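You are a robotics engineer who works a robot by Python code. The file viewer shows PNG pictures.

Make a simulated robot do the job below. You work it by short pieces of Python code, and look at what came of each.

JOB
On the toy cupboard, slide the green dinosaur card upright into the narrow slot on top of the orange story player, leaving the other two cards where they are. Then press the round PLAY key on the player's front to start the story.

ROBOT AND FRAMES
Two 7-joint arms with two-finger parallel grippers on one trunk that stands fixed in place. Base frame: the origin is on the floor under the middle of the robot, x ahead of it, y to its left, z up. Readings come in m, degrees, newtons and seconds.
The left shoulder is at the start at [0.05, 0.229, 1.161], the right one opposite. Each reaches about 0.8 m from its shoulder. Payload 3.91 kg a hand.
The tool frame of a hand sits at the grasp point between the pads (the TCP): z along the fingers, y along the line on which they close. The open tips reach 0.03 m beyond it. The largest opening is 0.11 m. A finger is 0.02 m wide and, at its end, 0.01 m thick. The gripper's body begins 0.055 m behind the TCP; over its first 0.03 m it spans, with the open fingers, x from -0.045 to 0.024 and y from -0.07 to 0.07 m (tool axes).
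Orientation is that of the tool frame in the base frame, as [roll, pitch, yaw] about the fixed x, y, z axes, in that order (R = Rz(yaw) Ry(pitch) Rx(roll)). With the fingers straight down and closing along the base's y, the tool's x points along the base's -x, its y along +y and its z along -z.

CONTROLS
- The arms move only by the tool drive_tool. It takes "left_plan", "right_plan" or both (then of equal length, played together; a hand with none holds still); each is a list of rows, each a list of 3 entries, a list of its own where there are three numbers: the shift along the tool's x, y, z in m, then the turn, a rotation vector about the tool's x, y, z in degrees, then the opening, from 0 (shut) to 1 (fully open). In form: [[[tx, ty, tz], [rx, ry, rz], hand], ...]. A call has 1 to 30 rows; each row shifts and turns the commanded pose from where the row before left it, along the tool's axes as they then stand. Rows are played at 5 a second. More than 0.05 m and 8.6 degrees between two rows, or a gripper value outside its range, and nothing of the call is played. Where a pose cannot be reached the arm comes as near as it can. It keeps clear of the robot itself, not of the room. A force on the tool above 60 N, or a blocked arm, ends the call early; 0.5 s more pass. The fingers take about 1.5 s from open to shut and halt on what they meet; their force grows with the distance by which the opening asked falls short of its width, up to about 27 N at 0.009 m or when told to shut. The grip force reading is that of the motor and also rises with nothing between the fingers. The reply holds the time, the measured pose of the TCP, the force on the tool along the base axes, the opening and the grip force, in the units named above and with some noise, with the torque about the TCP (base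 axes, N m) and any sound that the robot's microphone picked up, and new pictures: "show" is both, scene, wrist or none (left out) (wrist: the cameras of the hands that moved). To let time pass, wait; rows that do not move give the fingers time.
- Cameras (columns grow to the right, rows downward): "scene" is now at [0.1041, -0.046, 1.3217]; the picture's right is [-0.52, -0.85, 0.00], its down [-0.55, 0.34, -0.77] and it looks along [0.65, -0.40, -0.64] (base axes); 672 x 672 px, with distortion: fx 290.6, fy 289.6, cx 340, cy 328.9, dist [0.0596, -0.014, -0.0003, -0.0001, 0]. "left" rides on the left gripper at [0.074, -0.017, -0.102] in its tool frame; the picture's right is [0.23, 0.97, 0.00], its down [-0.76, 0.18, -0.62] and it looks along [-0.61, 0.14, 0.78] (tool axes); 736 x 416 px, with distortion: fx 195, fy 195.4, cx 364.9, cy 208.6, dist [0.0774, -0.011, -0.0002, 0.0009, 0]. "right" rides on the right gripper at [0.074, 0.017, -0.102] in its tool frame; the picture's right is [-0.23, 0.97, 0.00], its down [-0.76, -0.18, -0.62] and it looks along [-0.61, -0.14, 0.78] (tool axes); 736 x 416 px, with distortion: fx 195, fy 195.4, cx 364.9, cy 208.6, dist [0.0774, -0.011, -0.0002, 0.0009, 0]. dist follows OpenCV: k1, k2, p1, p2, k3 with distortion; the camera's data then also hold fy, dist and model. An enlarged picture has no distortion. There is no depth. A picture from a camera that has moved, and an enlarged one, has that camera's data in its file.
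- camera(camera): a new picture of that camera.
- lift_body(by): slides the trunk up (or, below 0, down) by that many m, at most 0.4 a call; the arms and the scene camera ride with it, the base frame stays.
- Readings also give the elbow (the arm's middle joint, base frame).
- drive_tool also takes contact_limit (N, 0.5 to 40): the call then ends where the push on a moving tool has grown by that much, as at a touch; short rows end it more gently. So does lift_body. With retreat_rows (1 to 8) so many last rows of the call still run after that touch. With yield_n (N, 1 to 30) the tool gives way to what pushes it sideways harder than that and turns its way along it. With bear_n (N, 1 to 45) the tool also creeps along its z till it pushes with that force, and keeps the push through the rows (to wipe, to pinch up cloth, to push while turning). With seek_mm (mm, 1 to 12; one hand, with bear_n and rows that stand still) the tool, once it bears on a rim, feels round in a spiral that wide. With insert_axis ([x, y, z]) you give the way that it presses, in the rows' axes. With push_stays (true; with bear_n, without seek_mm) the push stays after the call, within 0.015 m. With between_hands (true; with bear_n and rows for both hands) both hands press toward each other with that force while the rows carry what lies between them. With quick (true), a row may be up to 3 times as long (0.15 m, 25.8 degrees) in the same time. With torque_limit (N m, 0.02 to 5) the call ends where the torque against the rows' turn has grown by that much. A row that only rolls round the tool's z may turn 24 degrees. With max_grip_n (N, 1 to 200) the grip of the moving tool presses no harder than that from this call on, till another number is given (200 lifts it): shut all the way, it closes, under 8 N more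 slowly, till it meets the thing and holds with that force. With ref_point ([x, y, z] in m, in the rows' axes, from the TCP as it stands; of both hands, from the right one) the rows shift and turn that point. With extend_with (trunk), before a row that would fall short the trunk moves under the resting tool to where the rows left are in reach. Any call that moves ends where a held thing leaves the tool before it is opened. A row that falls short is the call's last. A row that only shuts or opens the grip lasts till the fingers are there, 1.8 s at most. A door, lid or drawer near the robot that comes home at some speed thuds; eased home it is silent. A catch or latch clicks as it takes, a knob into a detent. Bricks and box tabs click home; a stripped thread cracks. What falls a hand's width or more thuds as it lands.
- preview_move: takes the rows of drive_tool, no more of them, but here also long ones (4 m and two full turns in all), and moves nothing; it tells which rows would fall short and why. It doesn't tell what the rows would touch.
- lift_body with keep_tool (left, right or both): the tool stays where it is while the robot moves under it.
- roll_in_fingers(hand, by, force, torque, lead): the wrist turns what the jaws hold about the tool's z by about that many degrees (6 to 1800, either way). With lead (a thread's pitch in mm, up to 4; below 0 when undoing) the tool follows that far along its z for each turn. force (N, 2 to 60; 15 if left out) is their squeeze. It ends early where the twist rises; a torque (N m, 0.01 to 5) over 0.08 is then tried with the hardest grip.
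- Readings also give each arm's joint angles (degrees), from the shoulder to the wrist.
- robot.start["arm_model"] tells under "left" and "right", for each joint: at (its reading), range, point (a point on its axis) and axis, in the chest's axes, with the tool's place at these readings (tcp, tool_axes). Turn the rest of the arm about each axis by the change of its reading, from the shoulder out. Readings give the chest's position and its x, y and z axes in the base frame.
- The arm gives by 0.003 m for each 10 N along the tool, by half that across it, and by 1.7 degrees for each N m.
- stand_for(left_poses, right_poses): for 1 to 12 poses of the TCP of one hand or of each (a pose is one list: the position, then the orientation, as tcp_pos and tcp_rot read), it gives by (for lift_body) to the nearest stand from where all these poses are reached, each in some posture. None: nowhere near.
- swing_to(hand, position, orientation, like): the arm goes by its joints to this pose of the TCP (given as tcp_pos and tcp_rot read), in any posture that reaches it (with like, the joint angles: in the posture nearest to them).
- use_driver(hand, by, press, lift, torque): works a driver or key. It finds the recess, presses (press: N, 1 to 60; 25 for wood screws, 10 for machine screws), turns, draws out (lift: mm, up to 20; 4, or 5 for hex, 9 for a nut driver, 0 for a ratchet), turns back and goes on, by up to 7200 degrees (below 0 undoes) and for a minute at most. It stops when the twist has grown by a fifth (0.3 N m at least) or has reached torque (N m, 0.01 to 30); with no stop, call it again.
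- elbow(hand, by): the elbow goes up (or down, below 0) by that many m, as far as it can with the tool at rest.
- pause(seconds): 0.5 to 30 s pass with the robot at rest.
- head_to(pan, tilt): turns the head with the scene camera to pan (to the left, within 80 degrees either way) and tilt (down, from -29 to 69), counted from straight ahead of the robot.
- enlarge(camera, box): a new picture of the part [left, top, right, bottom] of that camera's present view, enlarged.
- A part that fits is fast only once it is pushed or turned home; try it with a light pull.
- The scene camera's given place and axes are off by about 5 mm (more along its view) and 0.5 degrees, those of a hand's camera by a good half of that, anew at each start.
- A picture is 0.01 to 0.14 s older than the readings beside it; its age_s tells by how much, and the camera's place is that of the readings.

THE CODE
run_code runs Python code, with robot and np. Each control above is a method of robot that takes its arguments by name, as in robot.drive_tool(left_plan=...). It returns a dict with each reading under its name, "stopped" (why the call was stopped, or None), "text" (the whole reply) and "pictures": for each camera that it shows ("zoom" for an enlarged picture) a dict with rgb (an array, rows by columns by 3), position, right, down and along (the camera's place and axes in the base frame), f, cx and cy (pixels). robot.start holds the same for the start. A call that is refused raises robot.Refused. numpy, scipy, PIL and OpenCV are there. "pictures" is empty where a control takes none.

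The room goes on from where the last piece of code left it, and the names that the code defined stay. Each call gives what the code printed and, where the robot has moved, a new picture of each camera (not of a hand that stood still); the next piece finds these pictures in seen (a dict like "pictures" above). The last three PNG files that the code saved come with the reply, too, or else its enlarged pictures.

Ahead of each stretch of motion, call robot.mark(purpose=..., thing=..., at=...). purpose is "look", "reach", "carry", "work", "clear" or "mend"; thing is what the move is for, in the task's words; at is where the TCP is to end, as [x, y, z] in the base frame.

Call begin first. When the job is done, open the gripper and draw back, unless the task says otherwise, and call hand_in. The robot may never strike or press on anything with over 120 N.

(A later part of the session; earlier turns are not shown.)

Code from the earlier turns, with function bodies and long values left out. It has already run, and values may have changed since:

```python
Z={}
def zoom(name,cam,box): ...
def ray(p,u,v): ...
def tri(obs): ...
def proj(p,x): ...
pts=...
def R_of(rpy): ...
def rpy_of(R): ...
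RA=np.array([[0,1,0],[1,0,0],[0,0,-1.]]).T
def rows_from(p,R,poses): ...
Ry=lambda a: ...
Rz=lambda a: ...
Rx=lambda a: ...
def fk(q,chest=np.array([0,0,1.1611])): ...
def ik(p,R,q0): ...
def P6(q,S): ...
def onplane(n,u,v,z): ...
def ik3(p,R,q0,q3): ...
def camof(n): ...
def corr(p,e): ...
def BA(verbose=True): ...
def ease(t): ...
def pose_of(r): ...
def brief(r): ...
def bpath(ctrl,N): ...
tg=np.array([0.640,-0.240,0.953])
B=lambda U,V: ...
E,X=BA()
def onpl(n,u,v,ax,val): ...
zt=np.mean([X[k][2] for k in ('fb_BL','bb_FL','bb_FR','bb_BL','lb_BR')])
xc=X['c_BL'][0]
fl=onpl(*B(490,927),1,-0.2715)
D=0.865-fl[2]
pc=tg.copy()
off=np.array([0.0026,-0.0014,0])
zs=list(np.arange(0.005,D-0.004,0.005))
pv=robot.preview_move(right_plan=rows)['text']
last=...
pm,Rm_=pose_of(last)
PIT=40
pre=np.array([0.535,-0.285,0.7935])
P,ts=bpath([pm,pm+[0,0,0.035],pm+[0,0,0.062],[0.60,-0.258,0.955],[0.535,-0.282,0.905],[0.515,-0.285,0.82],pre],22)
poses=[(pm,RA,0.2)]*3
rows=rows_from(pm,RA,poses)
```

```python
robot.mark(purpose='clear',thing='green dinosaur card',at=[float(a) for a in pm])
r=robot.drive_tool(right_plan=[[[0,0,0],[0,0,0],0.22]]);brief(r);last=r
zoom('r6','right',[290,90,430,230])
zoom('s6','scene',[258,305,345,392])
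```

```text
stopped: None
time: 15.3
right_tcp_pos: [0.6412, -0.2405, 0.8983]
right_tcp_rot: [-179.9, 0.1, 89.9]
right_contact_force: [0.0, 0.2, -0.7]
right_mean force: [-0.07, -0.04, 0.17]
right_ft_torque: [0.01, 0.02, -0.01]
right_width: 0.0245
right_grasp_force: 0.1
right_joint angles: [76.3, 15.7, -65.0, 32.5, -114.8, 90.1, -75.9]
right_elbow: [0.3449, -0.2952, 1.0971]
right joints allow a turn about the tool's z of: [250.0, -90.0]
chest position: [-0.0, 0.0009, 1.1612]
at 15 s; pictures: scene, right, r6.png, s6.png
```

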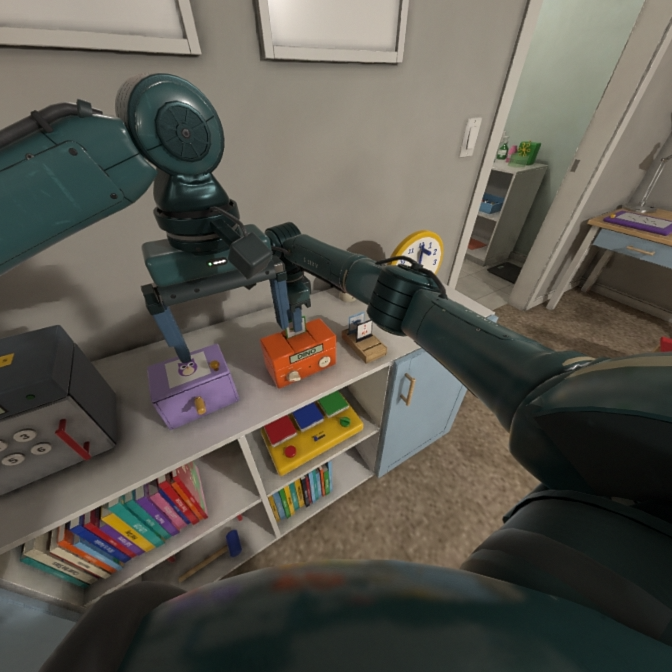

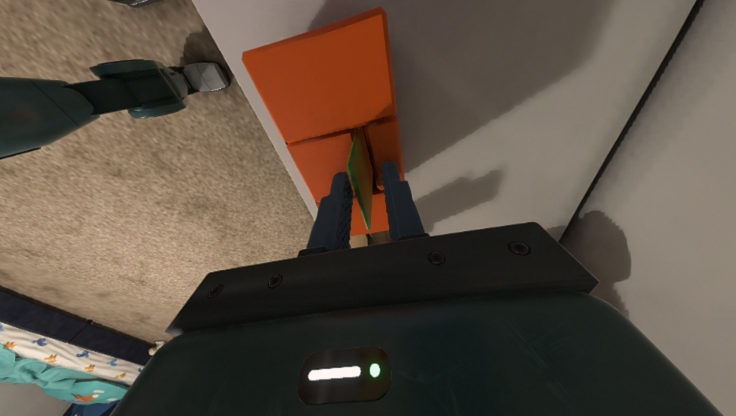

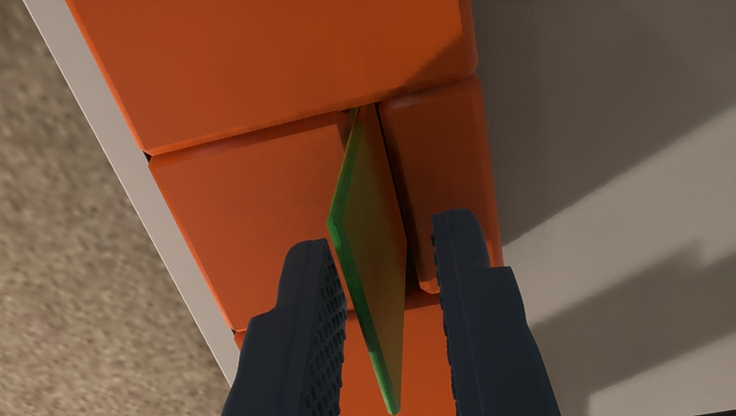

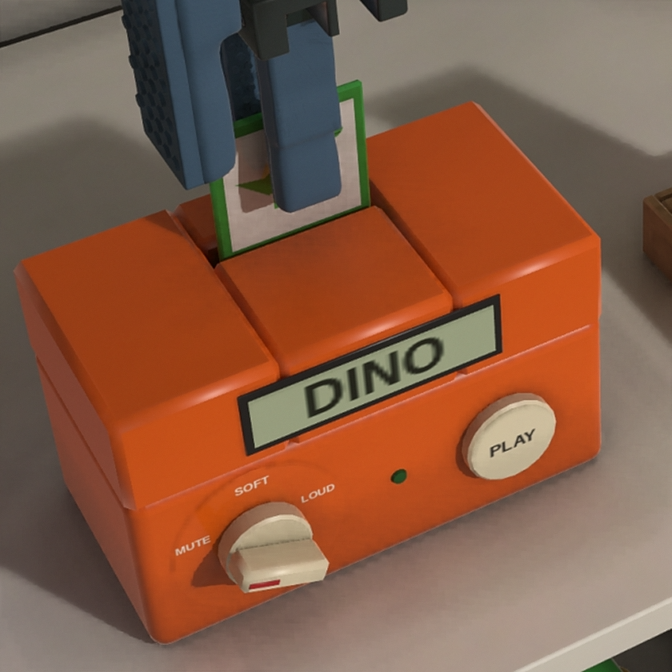

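```python
pre=np.array([0.535,-0.285,0.793])
P,ts=bpath([pm,pm+[0,0,0.035],pm+[0,0,0.062],[0.60,-0.258,0.955],[0.538,-0.282,0.905],[0.526,-0.285,0.825],pre],22)
poses=[]
for p,t in zip(P,ts):
    a=ease(np.clip((t-0.2)/0.75,0,1))
    poses.append((p,Ry(-PIT*a)@RA,0.22 if t<0.3 else 0.0))
rows=rows_from(pm,RA,poses)
pv=robot.preview_move(right_plan=rows)['text'];print(pv)
if pv.startswith('every'):
    robot.mark(purpose='reach',thing='PLAY key',at=[float(a) for a in pre])
    r=robot.drive_tool(right_plan=rows);brief(r);last=r
    zoom('r7','right',[310,90,450,210])
    zoom('s7','scene',[258,305,355,402])
    zoom('l7','left',[215,125,330,220])
```

```text
every row is in reach
stopped: None
time: 20.1
right_tcp_pos: [0.5381, -0.2857, 0.7941]
right_tcp_rot: [140.3, 0.2, 90.1]
right_contact_force: [0.1, -1.2, -0.2]
right_ft_torque: [0.02, -0.02, 0.02]
right_width: 0.0
right_grasp_force: 19.9
right_joint angles: [40.7, 53.1, -65.1, 97.9, -153.2, 51.1, -33.5]
right_elbow: [0.1871, -0.4662, 1.0123]
right joints allow a turn about the tool's z of: [250.0, -190.0]
chest position: [-0.0, 0.0009, 1.1612]
at 20 s; pictures: scene, right, r7.png, s7.png, l7.png
```

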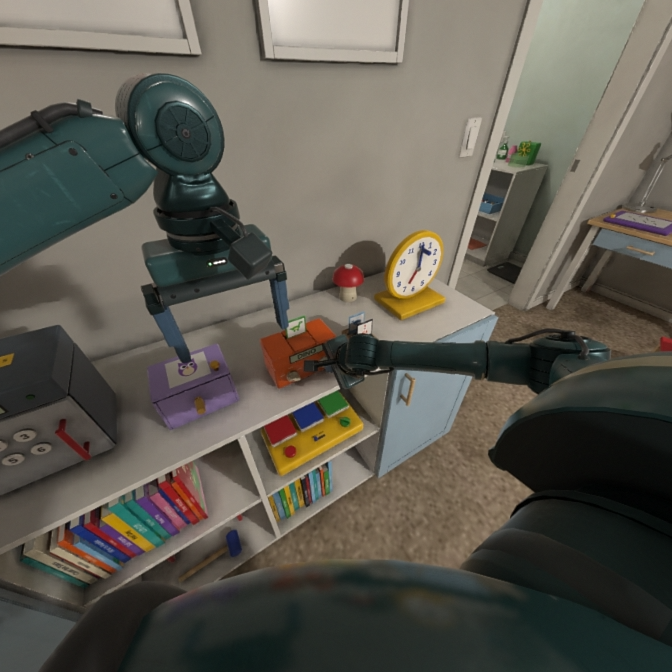

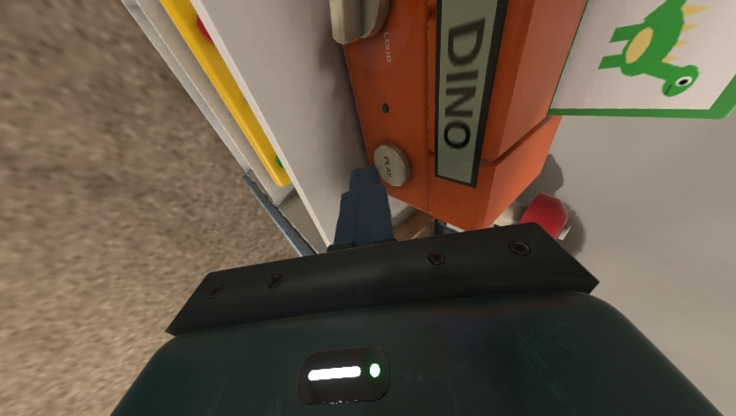

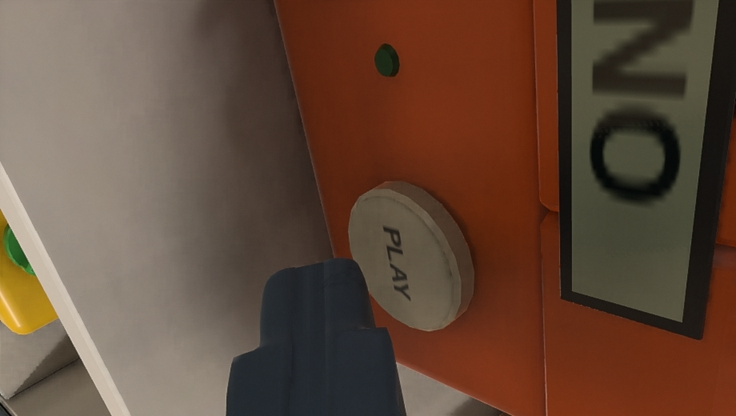

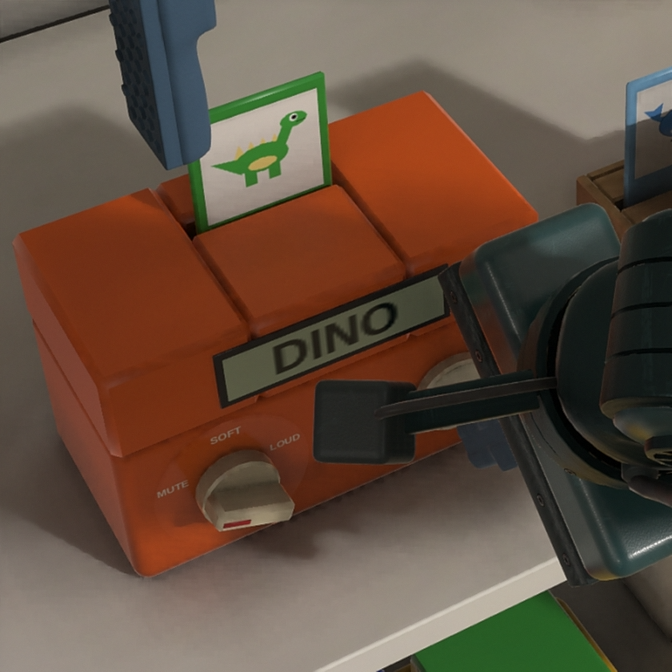

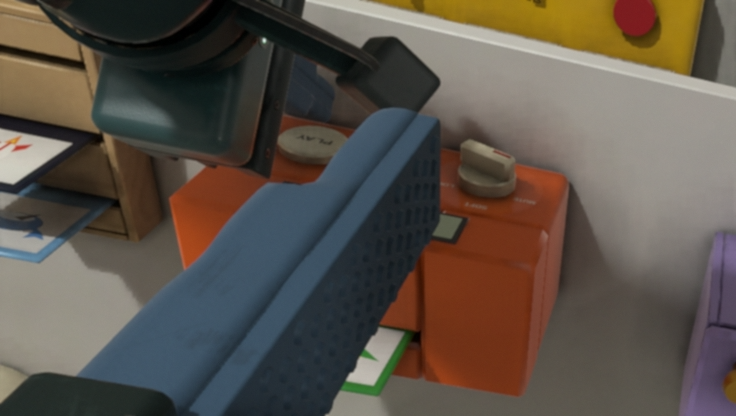

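```python
pts['play'].append(('r7',398,265));pts['led'].append(('r7',384,61))
pts['disp_BR'].append(('r7',561,298));pts['disp_TR'].append(('r7',701,339));pts['dispi_BR'].append(('r7',572,291));pts['dispi_TR'].append(('r7',683,322))
E,X=BA(False)
for k in ('play','led','disp_BR','disp_TR'): print(k,X[k])
pm,Rm_=pose_of(last)
print('tcp from cam',Z['r7']['position']-Rm_@[0.073,0.0175,-0.103],pm)
C=corr(Z['r7'],E['r'])
for t in ([0.008,0.009,0.03],[0.008,-0.009,0.03],[0,0.009,0.03]):
    print(pm+Rm_@t,proj(C,pm+Rm_@t))
print(onpl('r7',356,260,1,pm[1]+0.008))
```

```text
play [ 0.5754 -0.2848  0.7771]
led [ 0.5807 -0.2451  0.777 ]
disp_BR [ 0.5809 -0.285   0.8139]
disp_TR [ 0.5804 -0.2851  0.8392]
tcp from cam [ 0.5378 -0.2856  0.7941] [ 0.5381 -0.2857  0.7941]
[ 0.5642 -0.2777  0.7767] [352.0435 258.1248]
[ 0.5503 -0.2778  0.7652] [266.7329 276.6182]
[ 0.5642 -0.2857  0.7768] [359.6273 292.1438]
[ 0.564  -0.2777  0.7782]
at 20 s; pictures: none, as the robot has not moved
```

```python
xs=[0.004,0.008]+list(0.008+0.0012*np.arange(1,10))
xs+=[xs[-1]-0.005,xs[-1]-0.014,xs[-1]-0.022]
rows=rows_from(pm,Rm_,[(pm+[x,0.0008*min(1,(i+1)/2),0],Rm_,0.0) for i,x in enumerate(xs)])
robot.mark(purpose='work',thing='PLAY key',at=[0.553,-0.285,0.794])
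r=robot.drive_tool(right_plan=rows,contact_limit=5,retreat_rows=3);brief(r);last=r
zoom('r8','right',[320,0,540,210])
zoom('s8','scene',[258,305,355,402])
```

```text
stopped: None
time: 23.6
right_tcp_pos: [0.5343, -0.2848, 0.7906]
right_tcp_rot: [140.0, -0.2, 90.1]
right_contact_force: [-0.2, 0.4, 0.4]
right_ft_torque: [0.01, 0.0, 0.0]
right_width: 0.0
right_grasp_force: 20.3
right_joint angles: [39.6, 53.3, -64.8, 98.4, -154.2, 50.5, -32.7]
right_elbow: [0.1847, -0.4672, 1.0119]
right joints allow a turn about the tool's z of: [240.0, -190.0]
chest position: [-0.0, 0.0009, 1.1612]
heard: click, click, click, click
at 24 s; pictures: scene, right, r8.png, s8.png
```

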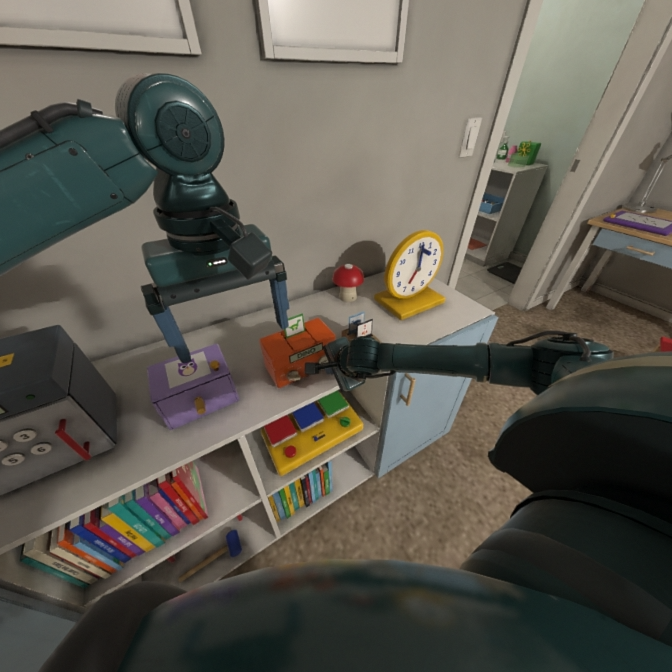

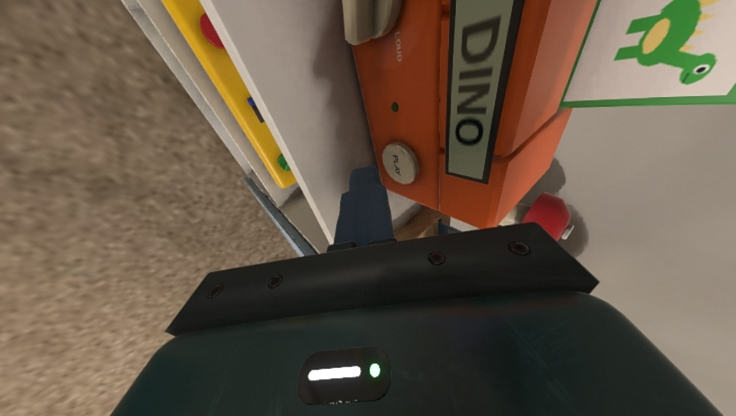

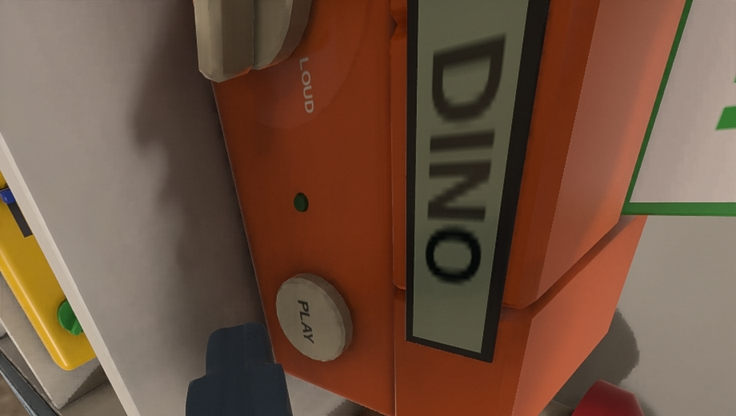

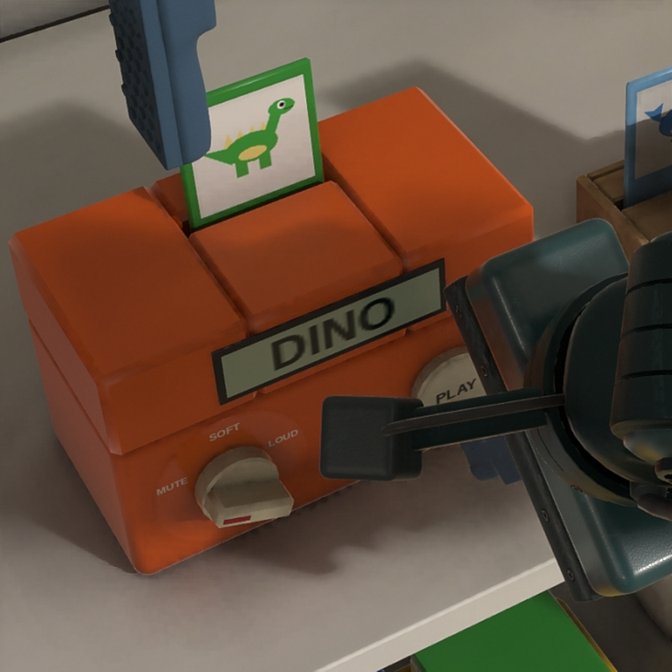

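```python
r=robot.pause(seconds=1.0);brief(r);last=r
zoom('r9','right',[320,0,540,210])
zoom('r9b','right',[340,85,460,200])
zoom('s9','scene',[258,305,355,402])
print(Z['r7']['rgb'][57:65,381:388].mean((0,1)),Z['r8']['rgb'][199:206,297:303].mean((0,1)),Z['r9']['rgb'][199:206,297:303].mean((0,1)))
```

```text
stopped: None
time: 24.6
right_tcp_pos: [0.5343, -0.285, 0.7907]
right_tcp_rot: [140.0, -0.2, 90.1]
right_contact_force: [-0.8, 0.5, 0.2]
right_mean force: [-0.14, -0.31, 0.05]
right_ft_torque: [-0.04, -0.01, 0.01]
right_width: 0.0
right_grasp_force: 19.4
right_joint angles: [39.7, 53.3, -64.8, 98.4, -154.1, 50.5, -32.7]
right_elbow: [0.1847, -0.4672, 1.0119]
chest position: [-0.0, 0.0009, 1.1612]
[28.0179 40.3571 21.4286] [26.4762 37.7857 20.2381] [27.119  38.7381 20.6429]
at 25 s; pictures: scene, r9.png, r9b.png, s9.png
```

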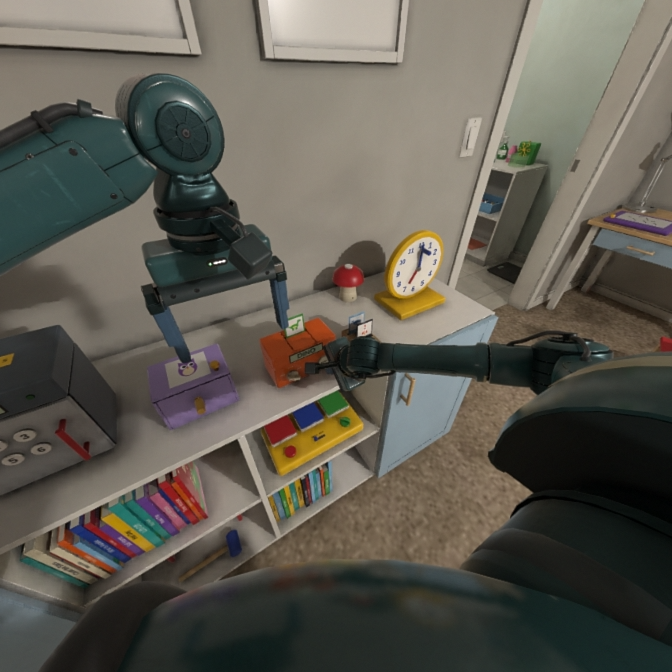

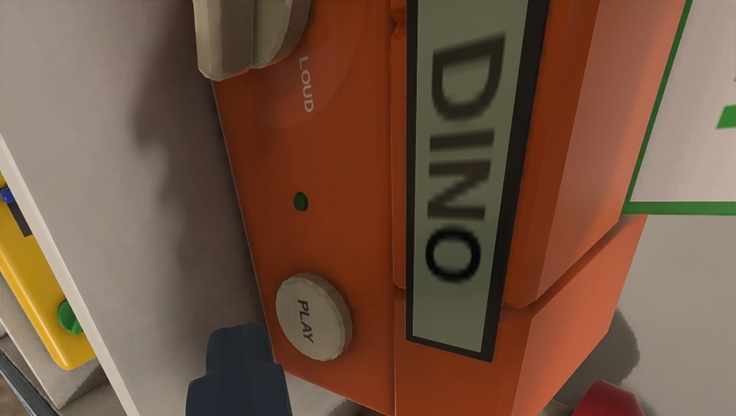

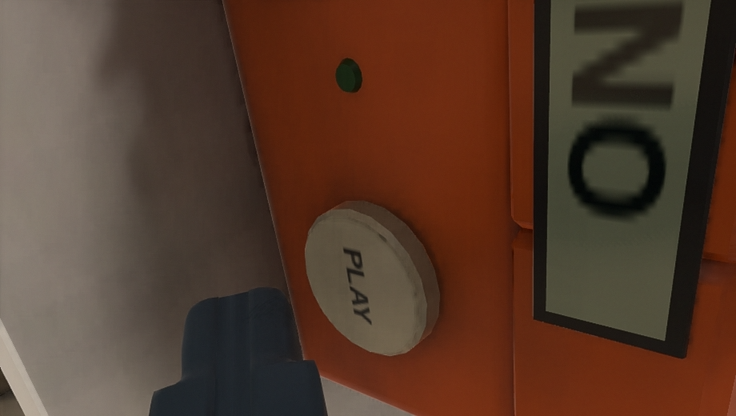

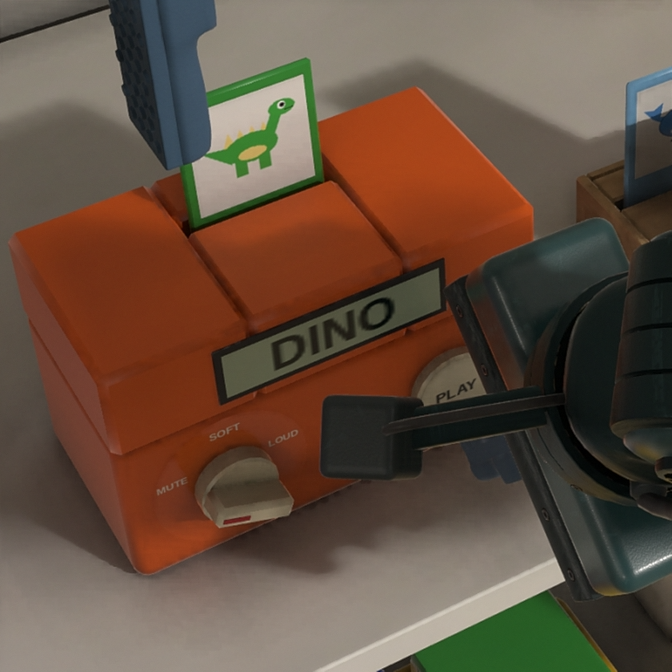

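```python
def tric(obs):
    A=np.zeros((3,3));b=np.zeros(3);R=[]
    for n,u,v in obs:
        o,d=ray(corr(Z[n],E[n[0]]),u,v);M=np.eye(3)-np.outer(d,d);w=4 if n[0]=='r' else 1;A+=w*M;b+=w*M@o;R.append((o,M))
    x=np.linalg.solve(A,b)
    return x,np.array([np.linalg.norm(M@(x-o)) for o,M in R])
print(tric([('r9b',358,286),('s9',456,391)]))
print('key now',onpl('r9b',358,286,1,-0.2848),onpl('r9b',358,286,2,0.7771),'before',onpl('r7',398,265,2,0.7771))
print('led now',onpl('r9b',345,76,2,0.777),'before',onpl('r7',384,61,2,0.777))
print('disp now',onpl('r9b',534,318,2,0.8139),'before',onpl('r7',561,298,2,0.8139))
for a,b,z in (((428,91),(417,86),.843),((13,240),(9,240),.84),((143,577),(143,574),.74),((222,407),(220,404),.814)):
    print(onpl('s7',*a,2,z),onpl('s9',*b,2,z))
pm,Rm_=pose_of(last)
print('tip',pm+Rm_@[0,0.009,0.03],onpl('r9b',283,290,1,pm[1]+0.008))
```

```text
(array([ 0.5784, -0.2852,  0.7754]), array([0.0002, 0.0007]))
key now [ 0.5777 -0.2848  0.7759] [ 0.5766 -0.2839  0.7771] before [ 0.5755 -0.285   0.7771]
led now [ 0.581  -0.2448  0.777 ] before [ 0.5807 -0.2454  0.777 ]
disp now [ 0.5819 -0.2844  0.8139] before [ 0.5808 -0.2853  0.8139]
[ 0.6691 -0.325   0.843 ] [ 0.6743 -0.3228  0.843 ]
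[ 0.6725 -0.1567  0.84  ] [ 0.6734 -0.1555  0.84  ]
[ 0.587  -0.1577  0.74  ] [ 0.5884 -0.1582  0.74  ]
[ 0.5813 -0.1952  0.814 ] [ 0.5831 -0.1952  0.814 ]
tip [ 0.5605 -0.2849  0.7735] [ 0.5598 -0.277   0.7741]
at 25 s; pictures: none, as the robot has not moved
```

```python
xs=[0.0045,0.009,0.0135,0.017,0.0193,0.0207]
rows=rows_from(pm,Rm_,[(pm+[x,0,0.001*min(1,(i+1)/2)],Rm_,0.0) for i,x in enumerate(xs)])
robot.mark(purpose='mend',thing='PLAY key',at=[0.555,-0.285,0.792])
r=robot.drive_tool(right_plan=rows,contact_limit=4);brief(r);last=r
zoom('r10','right',[320,0,540,210])
zoom('s10','scene',[258,305,355,402])
```

```text
stopped: None
time: 26.2
right_tcp_pos: [0.5536, -0.2855, 0.7932]
right_tcp_rot: [140.2, -0.2, 90.0]
right_contact_force: [-1.3, -0.6, 1.9]
right_ft_torque: [-0.01, -0.02, -0.02]
right_width: 0.0
right_grasp_force: 19.6
right_joint angles: [41.9, 51.0, -64.8, 94.1, -151.7, 49.9, -35.6]
right_elbow: [0.1936, -0.4591, 1.0093]
right joints allow a turn about the tool's z of: [250.0, -190.0]
chest position: [-0.0001, 0.0009, 1.1612]
at 26 s; pictures: scene, right, r10.png, s10.png
```

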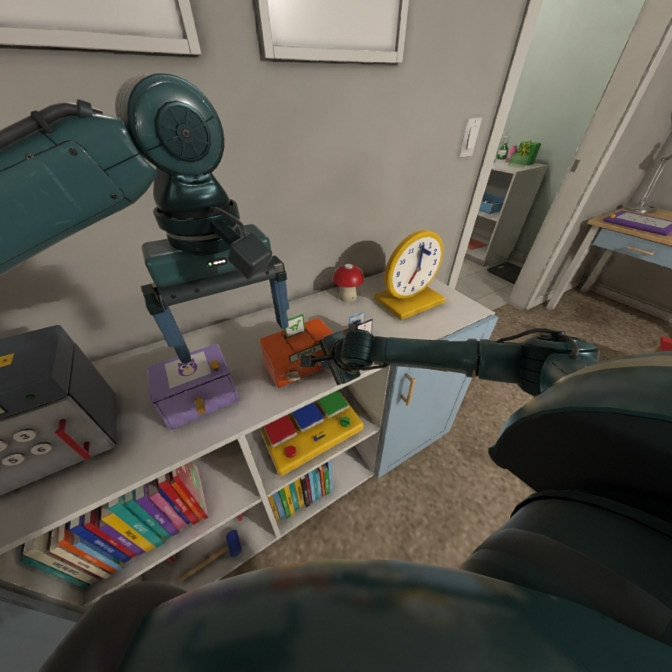

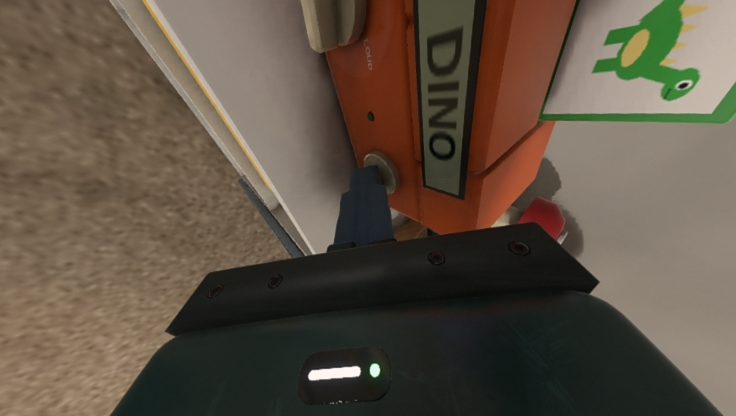

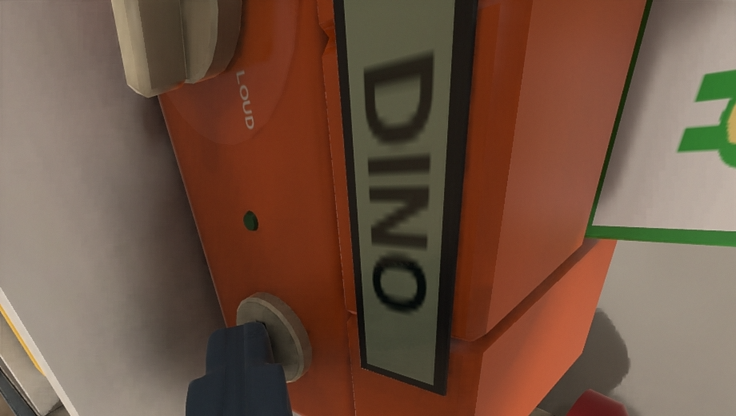

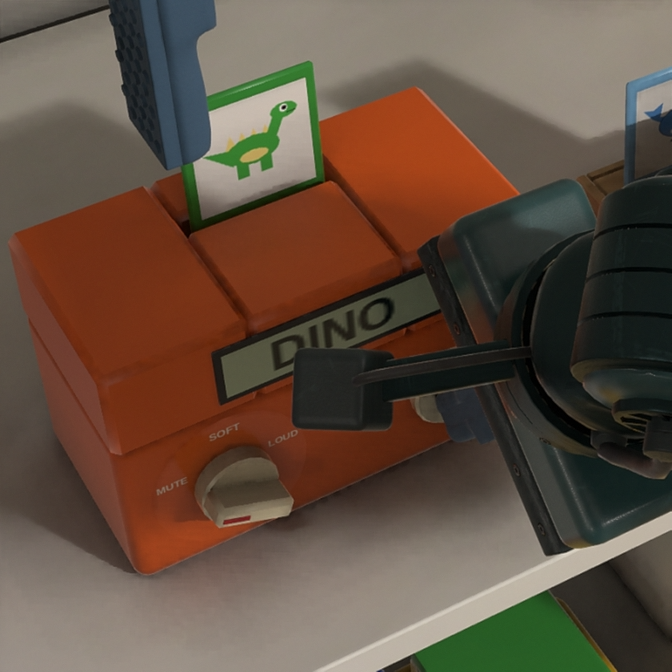

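```python
robot.mark(purpose='work',thing='PLAY key',at=[0.556,-0.285,0.793])
for i in range(3):
    pm,Rm_=pose_of(last)
    r=robot.drive_tool(right_plan=rows_from(pm,Rm_,[(pm+[0.0015 if i==0 else 0.001,0,0],Rm_,0.0)]),contact_limit=4);brief(r);last=r
    if 'heard' in r['text'] or r['stopped']: break
zoom('r11','right',[320,0,540,210])
zoom('s11','scene',[258,305,355,402])
```

```text
stopped: None
time: 27.1
right_tcp_pos: [0.5557, -0.2857, 0.793]
right_tcp_rot: [140.0, -0.2, 90.1]
right_contact_force: [-1.0, 0.6, 0.4]
right_ft_torque: [-0.03, 0.04, -0.01]
right_width: 0.0
right_grasp_force: 19.9
right_joint angles: [42.1, 50.8, -64.8, 93.8, -151.6, 49.9, -35.8]
right_elbow: [0.1994, -0.4582, 1.0104]
right joints allow a turn about the tool's z of: [250.0, -190.0]
chest position: [-0.0001, 0.0009, 1.1612]
stopped: None
time: 27.5
right_tcp_pos: [0.5553, -0.2851, 0.795]
right_tcp_rot: [140.0, -0.2, 90.1]
right_contact_force: [-1.1, -1.0, 0.9]
right_ft_torque: [0.02, 0.02, 0.03]
right_width: 0.0
right_grasp_force: 19.7
right_joint angles: [42.2, 50.7, -64.8, 93.6, -151.5, 49.9, -36.0]
right_elbow: [0.1966, -0.4596, 1.0111]
right joints allow a turn about the tool's z of: [250.0, -190.0]
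chest position: [-0.0001, 0.0009, 1.1612]
heard: click
at 28 s; pictures: scene, r11.png, s11.png
```

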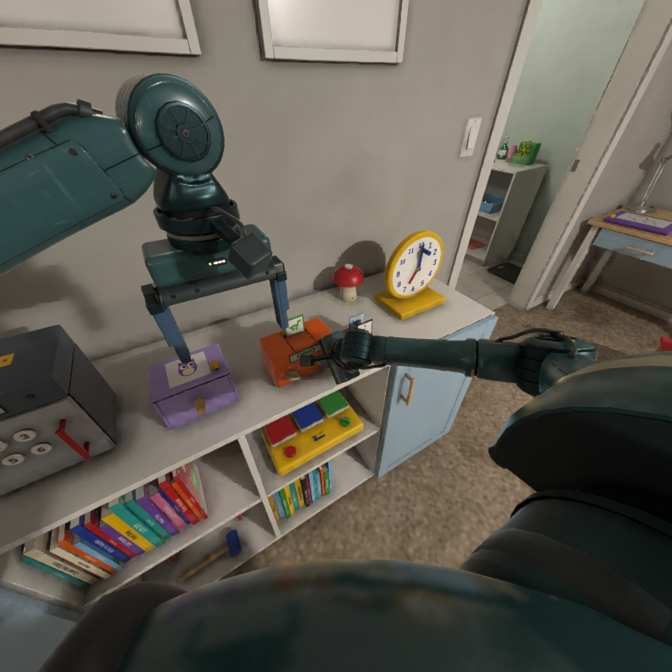

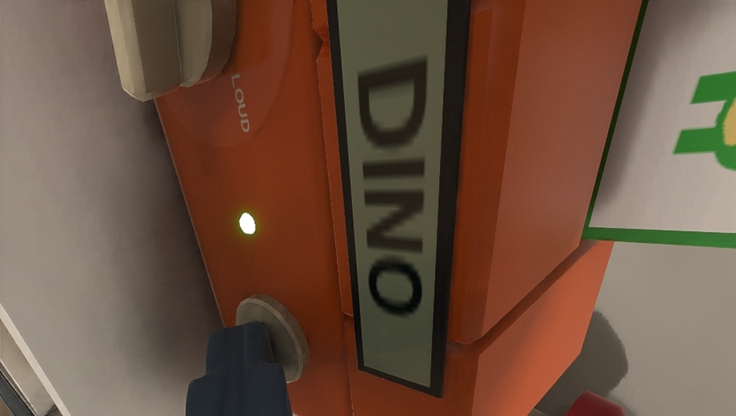

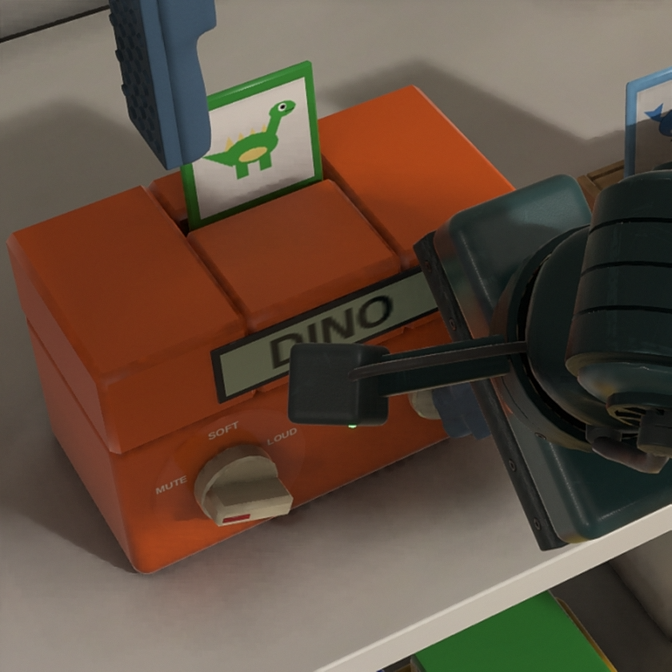

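```python
pm,Rm_=pose_of(last)
end=np.array([0.465,-0.30,0.90])
P,ts=bpath([pm,pm+[-0.04,0,0],pm+[-0.075,-0.005,0.03],end],12)
P=P[1:]
poses=[(p,Rm_,0.0 if p[0]>pm[0]-0.045 else 1.0) for p in P]
print(np.array(P))
rows=rows_from(pm,Rm_,poses)
pv=robot.preview_move(right_plan=rows)['text'];print(pv)
if pv.startswith('every'):
    robot.mark(purpose='clear',thing='PLAY key',at=[float(a) for a in end])
    r=robot.drive_tool(right_plan=rows);brief(r);last=r
    zoom('r12','right',[330,40,560,210])
    zoom('s12','scene',[250,290,400,400])
    zoom('l12','left',[135,100,335,230])
```

```text
[[ 0.5441 -0.2852  0.7958]
 [ 0.532  -0.2857  0.7987]
 [ 0.5179 -0.2867  0.8053]
 [ 0.5041 -0.2884  0.8161]
 [ 0.4921 -0.2904  0.8304]
 [ 0.4826 -0.2927  0.8464]
 [ 0.4756 -0.295   0.8625]
 [ 0.4706 -0.297   0.8772]
 [ 0.4674 -0.2986  0.8891]
 [ 0.4656 -0.2996  0.8971]
 [ 0.465  -0.3     0.9   ]]
every row is in reach
stopped: None
time: 30.0
right_tcp_pos: [0.4643, -0.2987, 0.8991]
right_tcp_rot: [139.9, 0.2, 90.0]
right_contact_force: [-0.4, 0.0, 0.1]
right_ft_torque: [0.01, -0.02, -0.01]
right_width: 0.1096
right_grasp_force: 0.2
right_joint angles: [40.9, 70.4, -58.6, 123.8, -145.3, 61.7, -30.1]
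right_elbow: [0.1372, -0.5142, 1.0745]
right joints allow a turn about the tool's z of: [260.0, -150.0]
chest position: [-0.0001, 0.0009, 1.1612]
at 30 s; pictures: scene, right, r12.png, s12.png, l12.png
```

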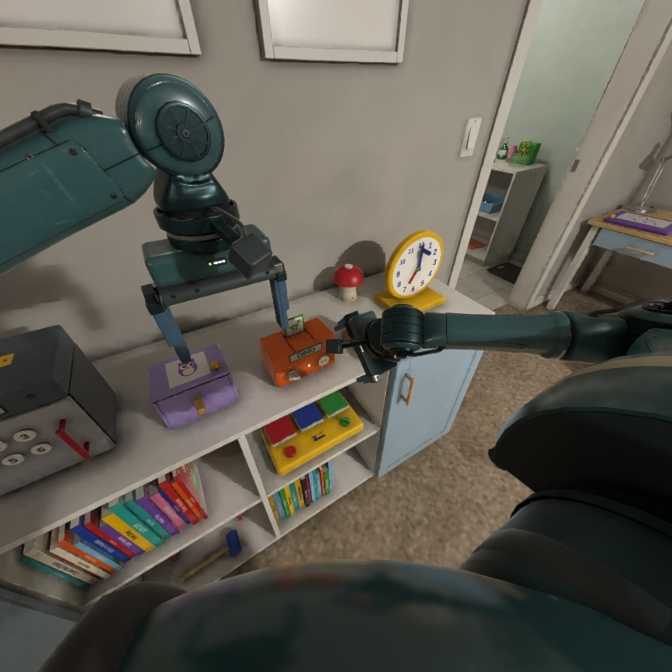

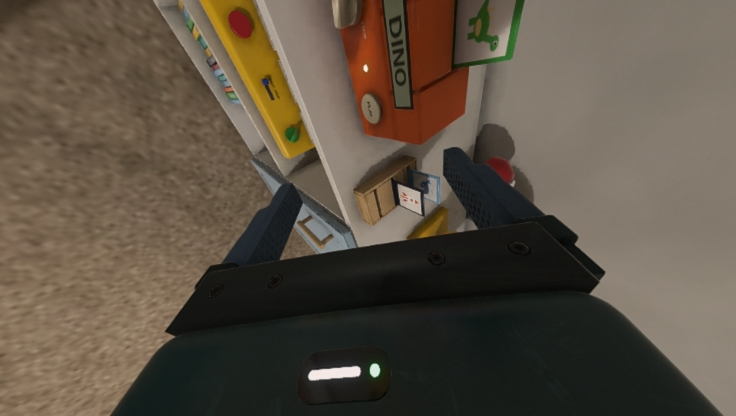

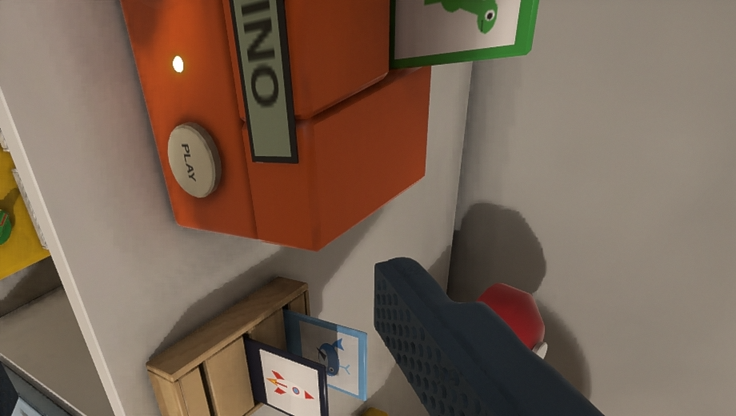

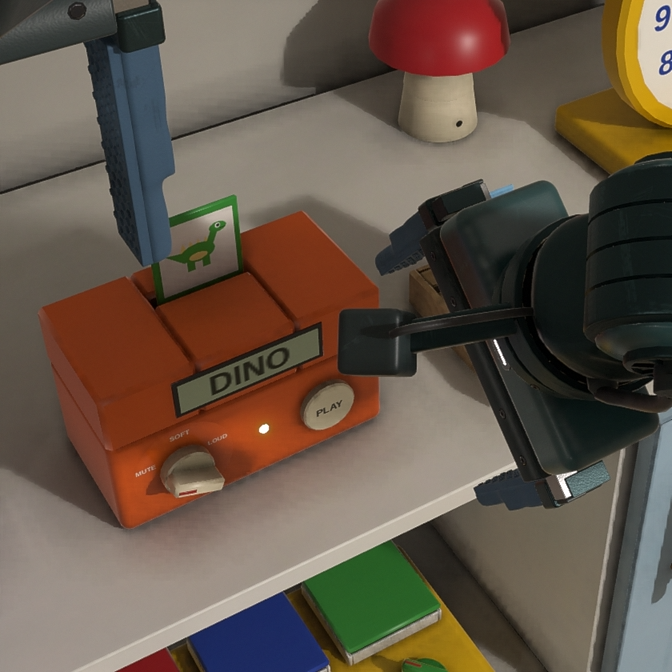

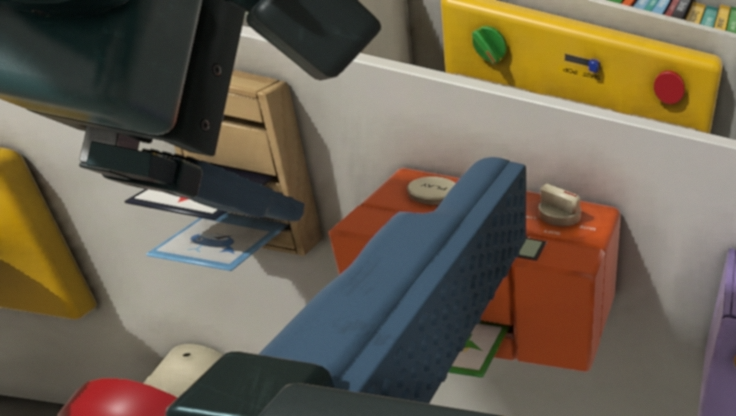

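Request:
hand_in()

```text
Handed in.
```

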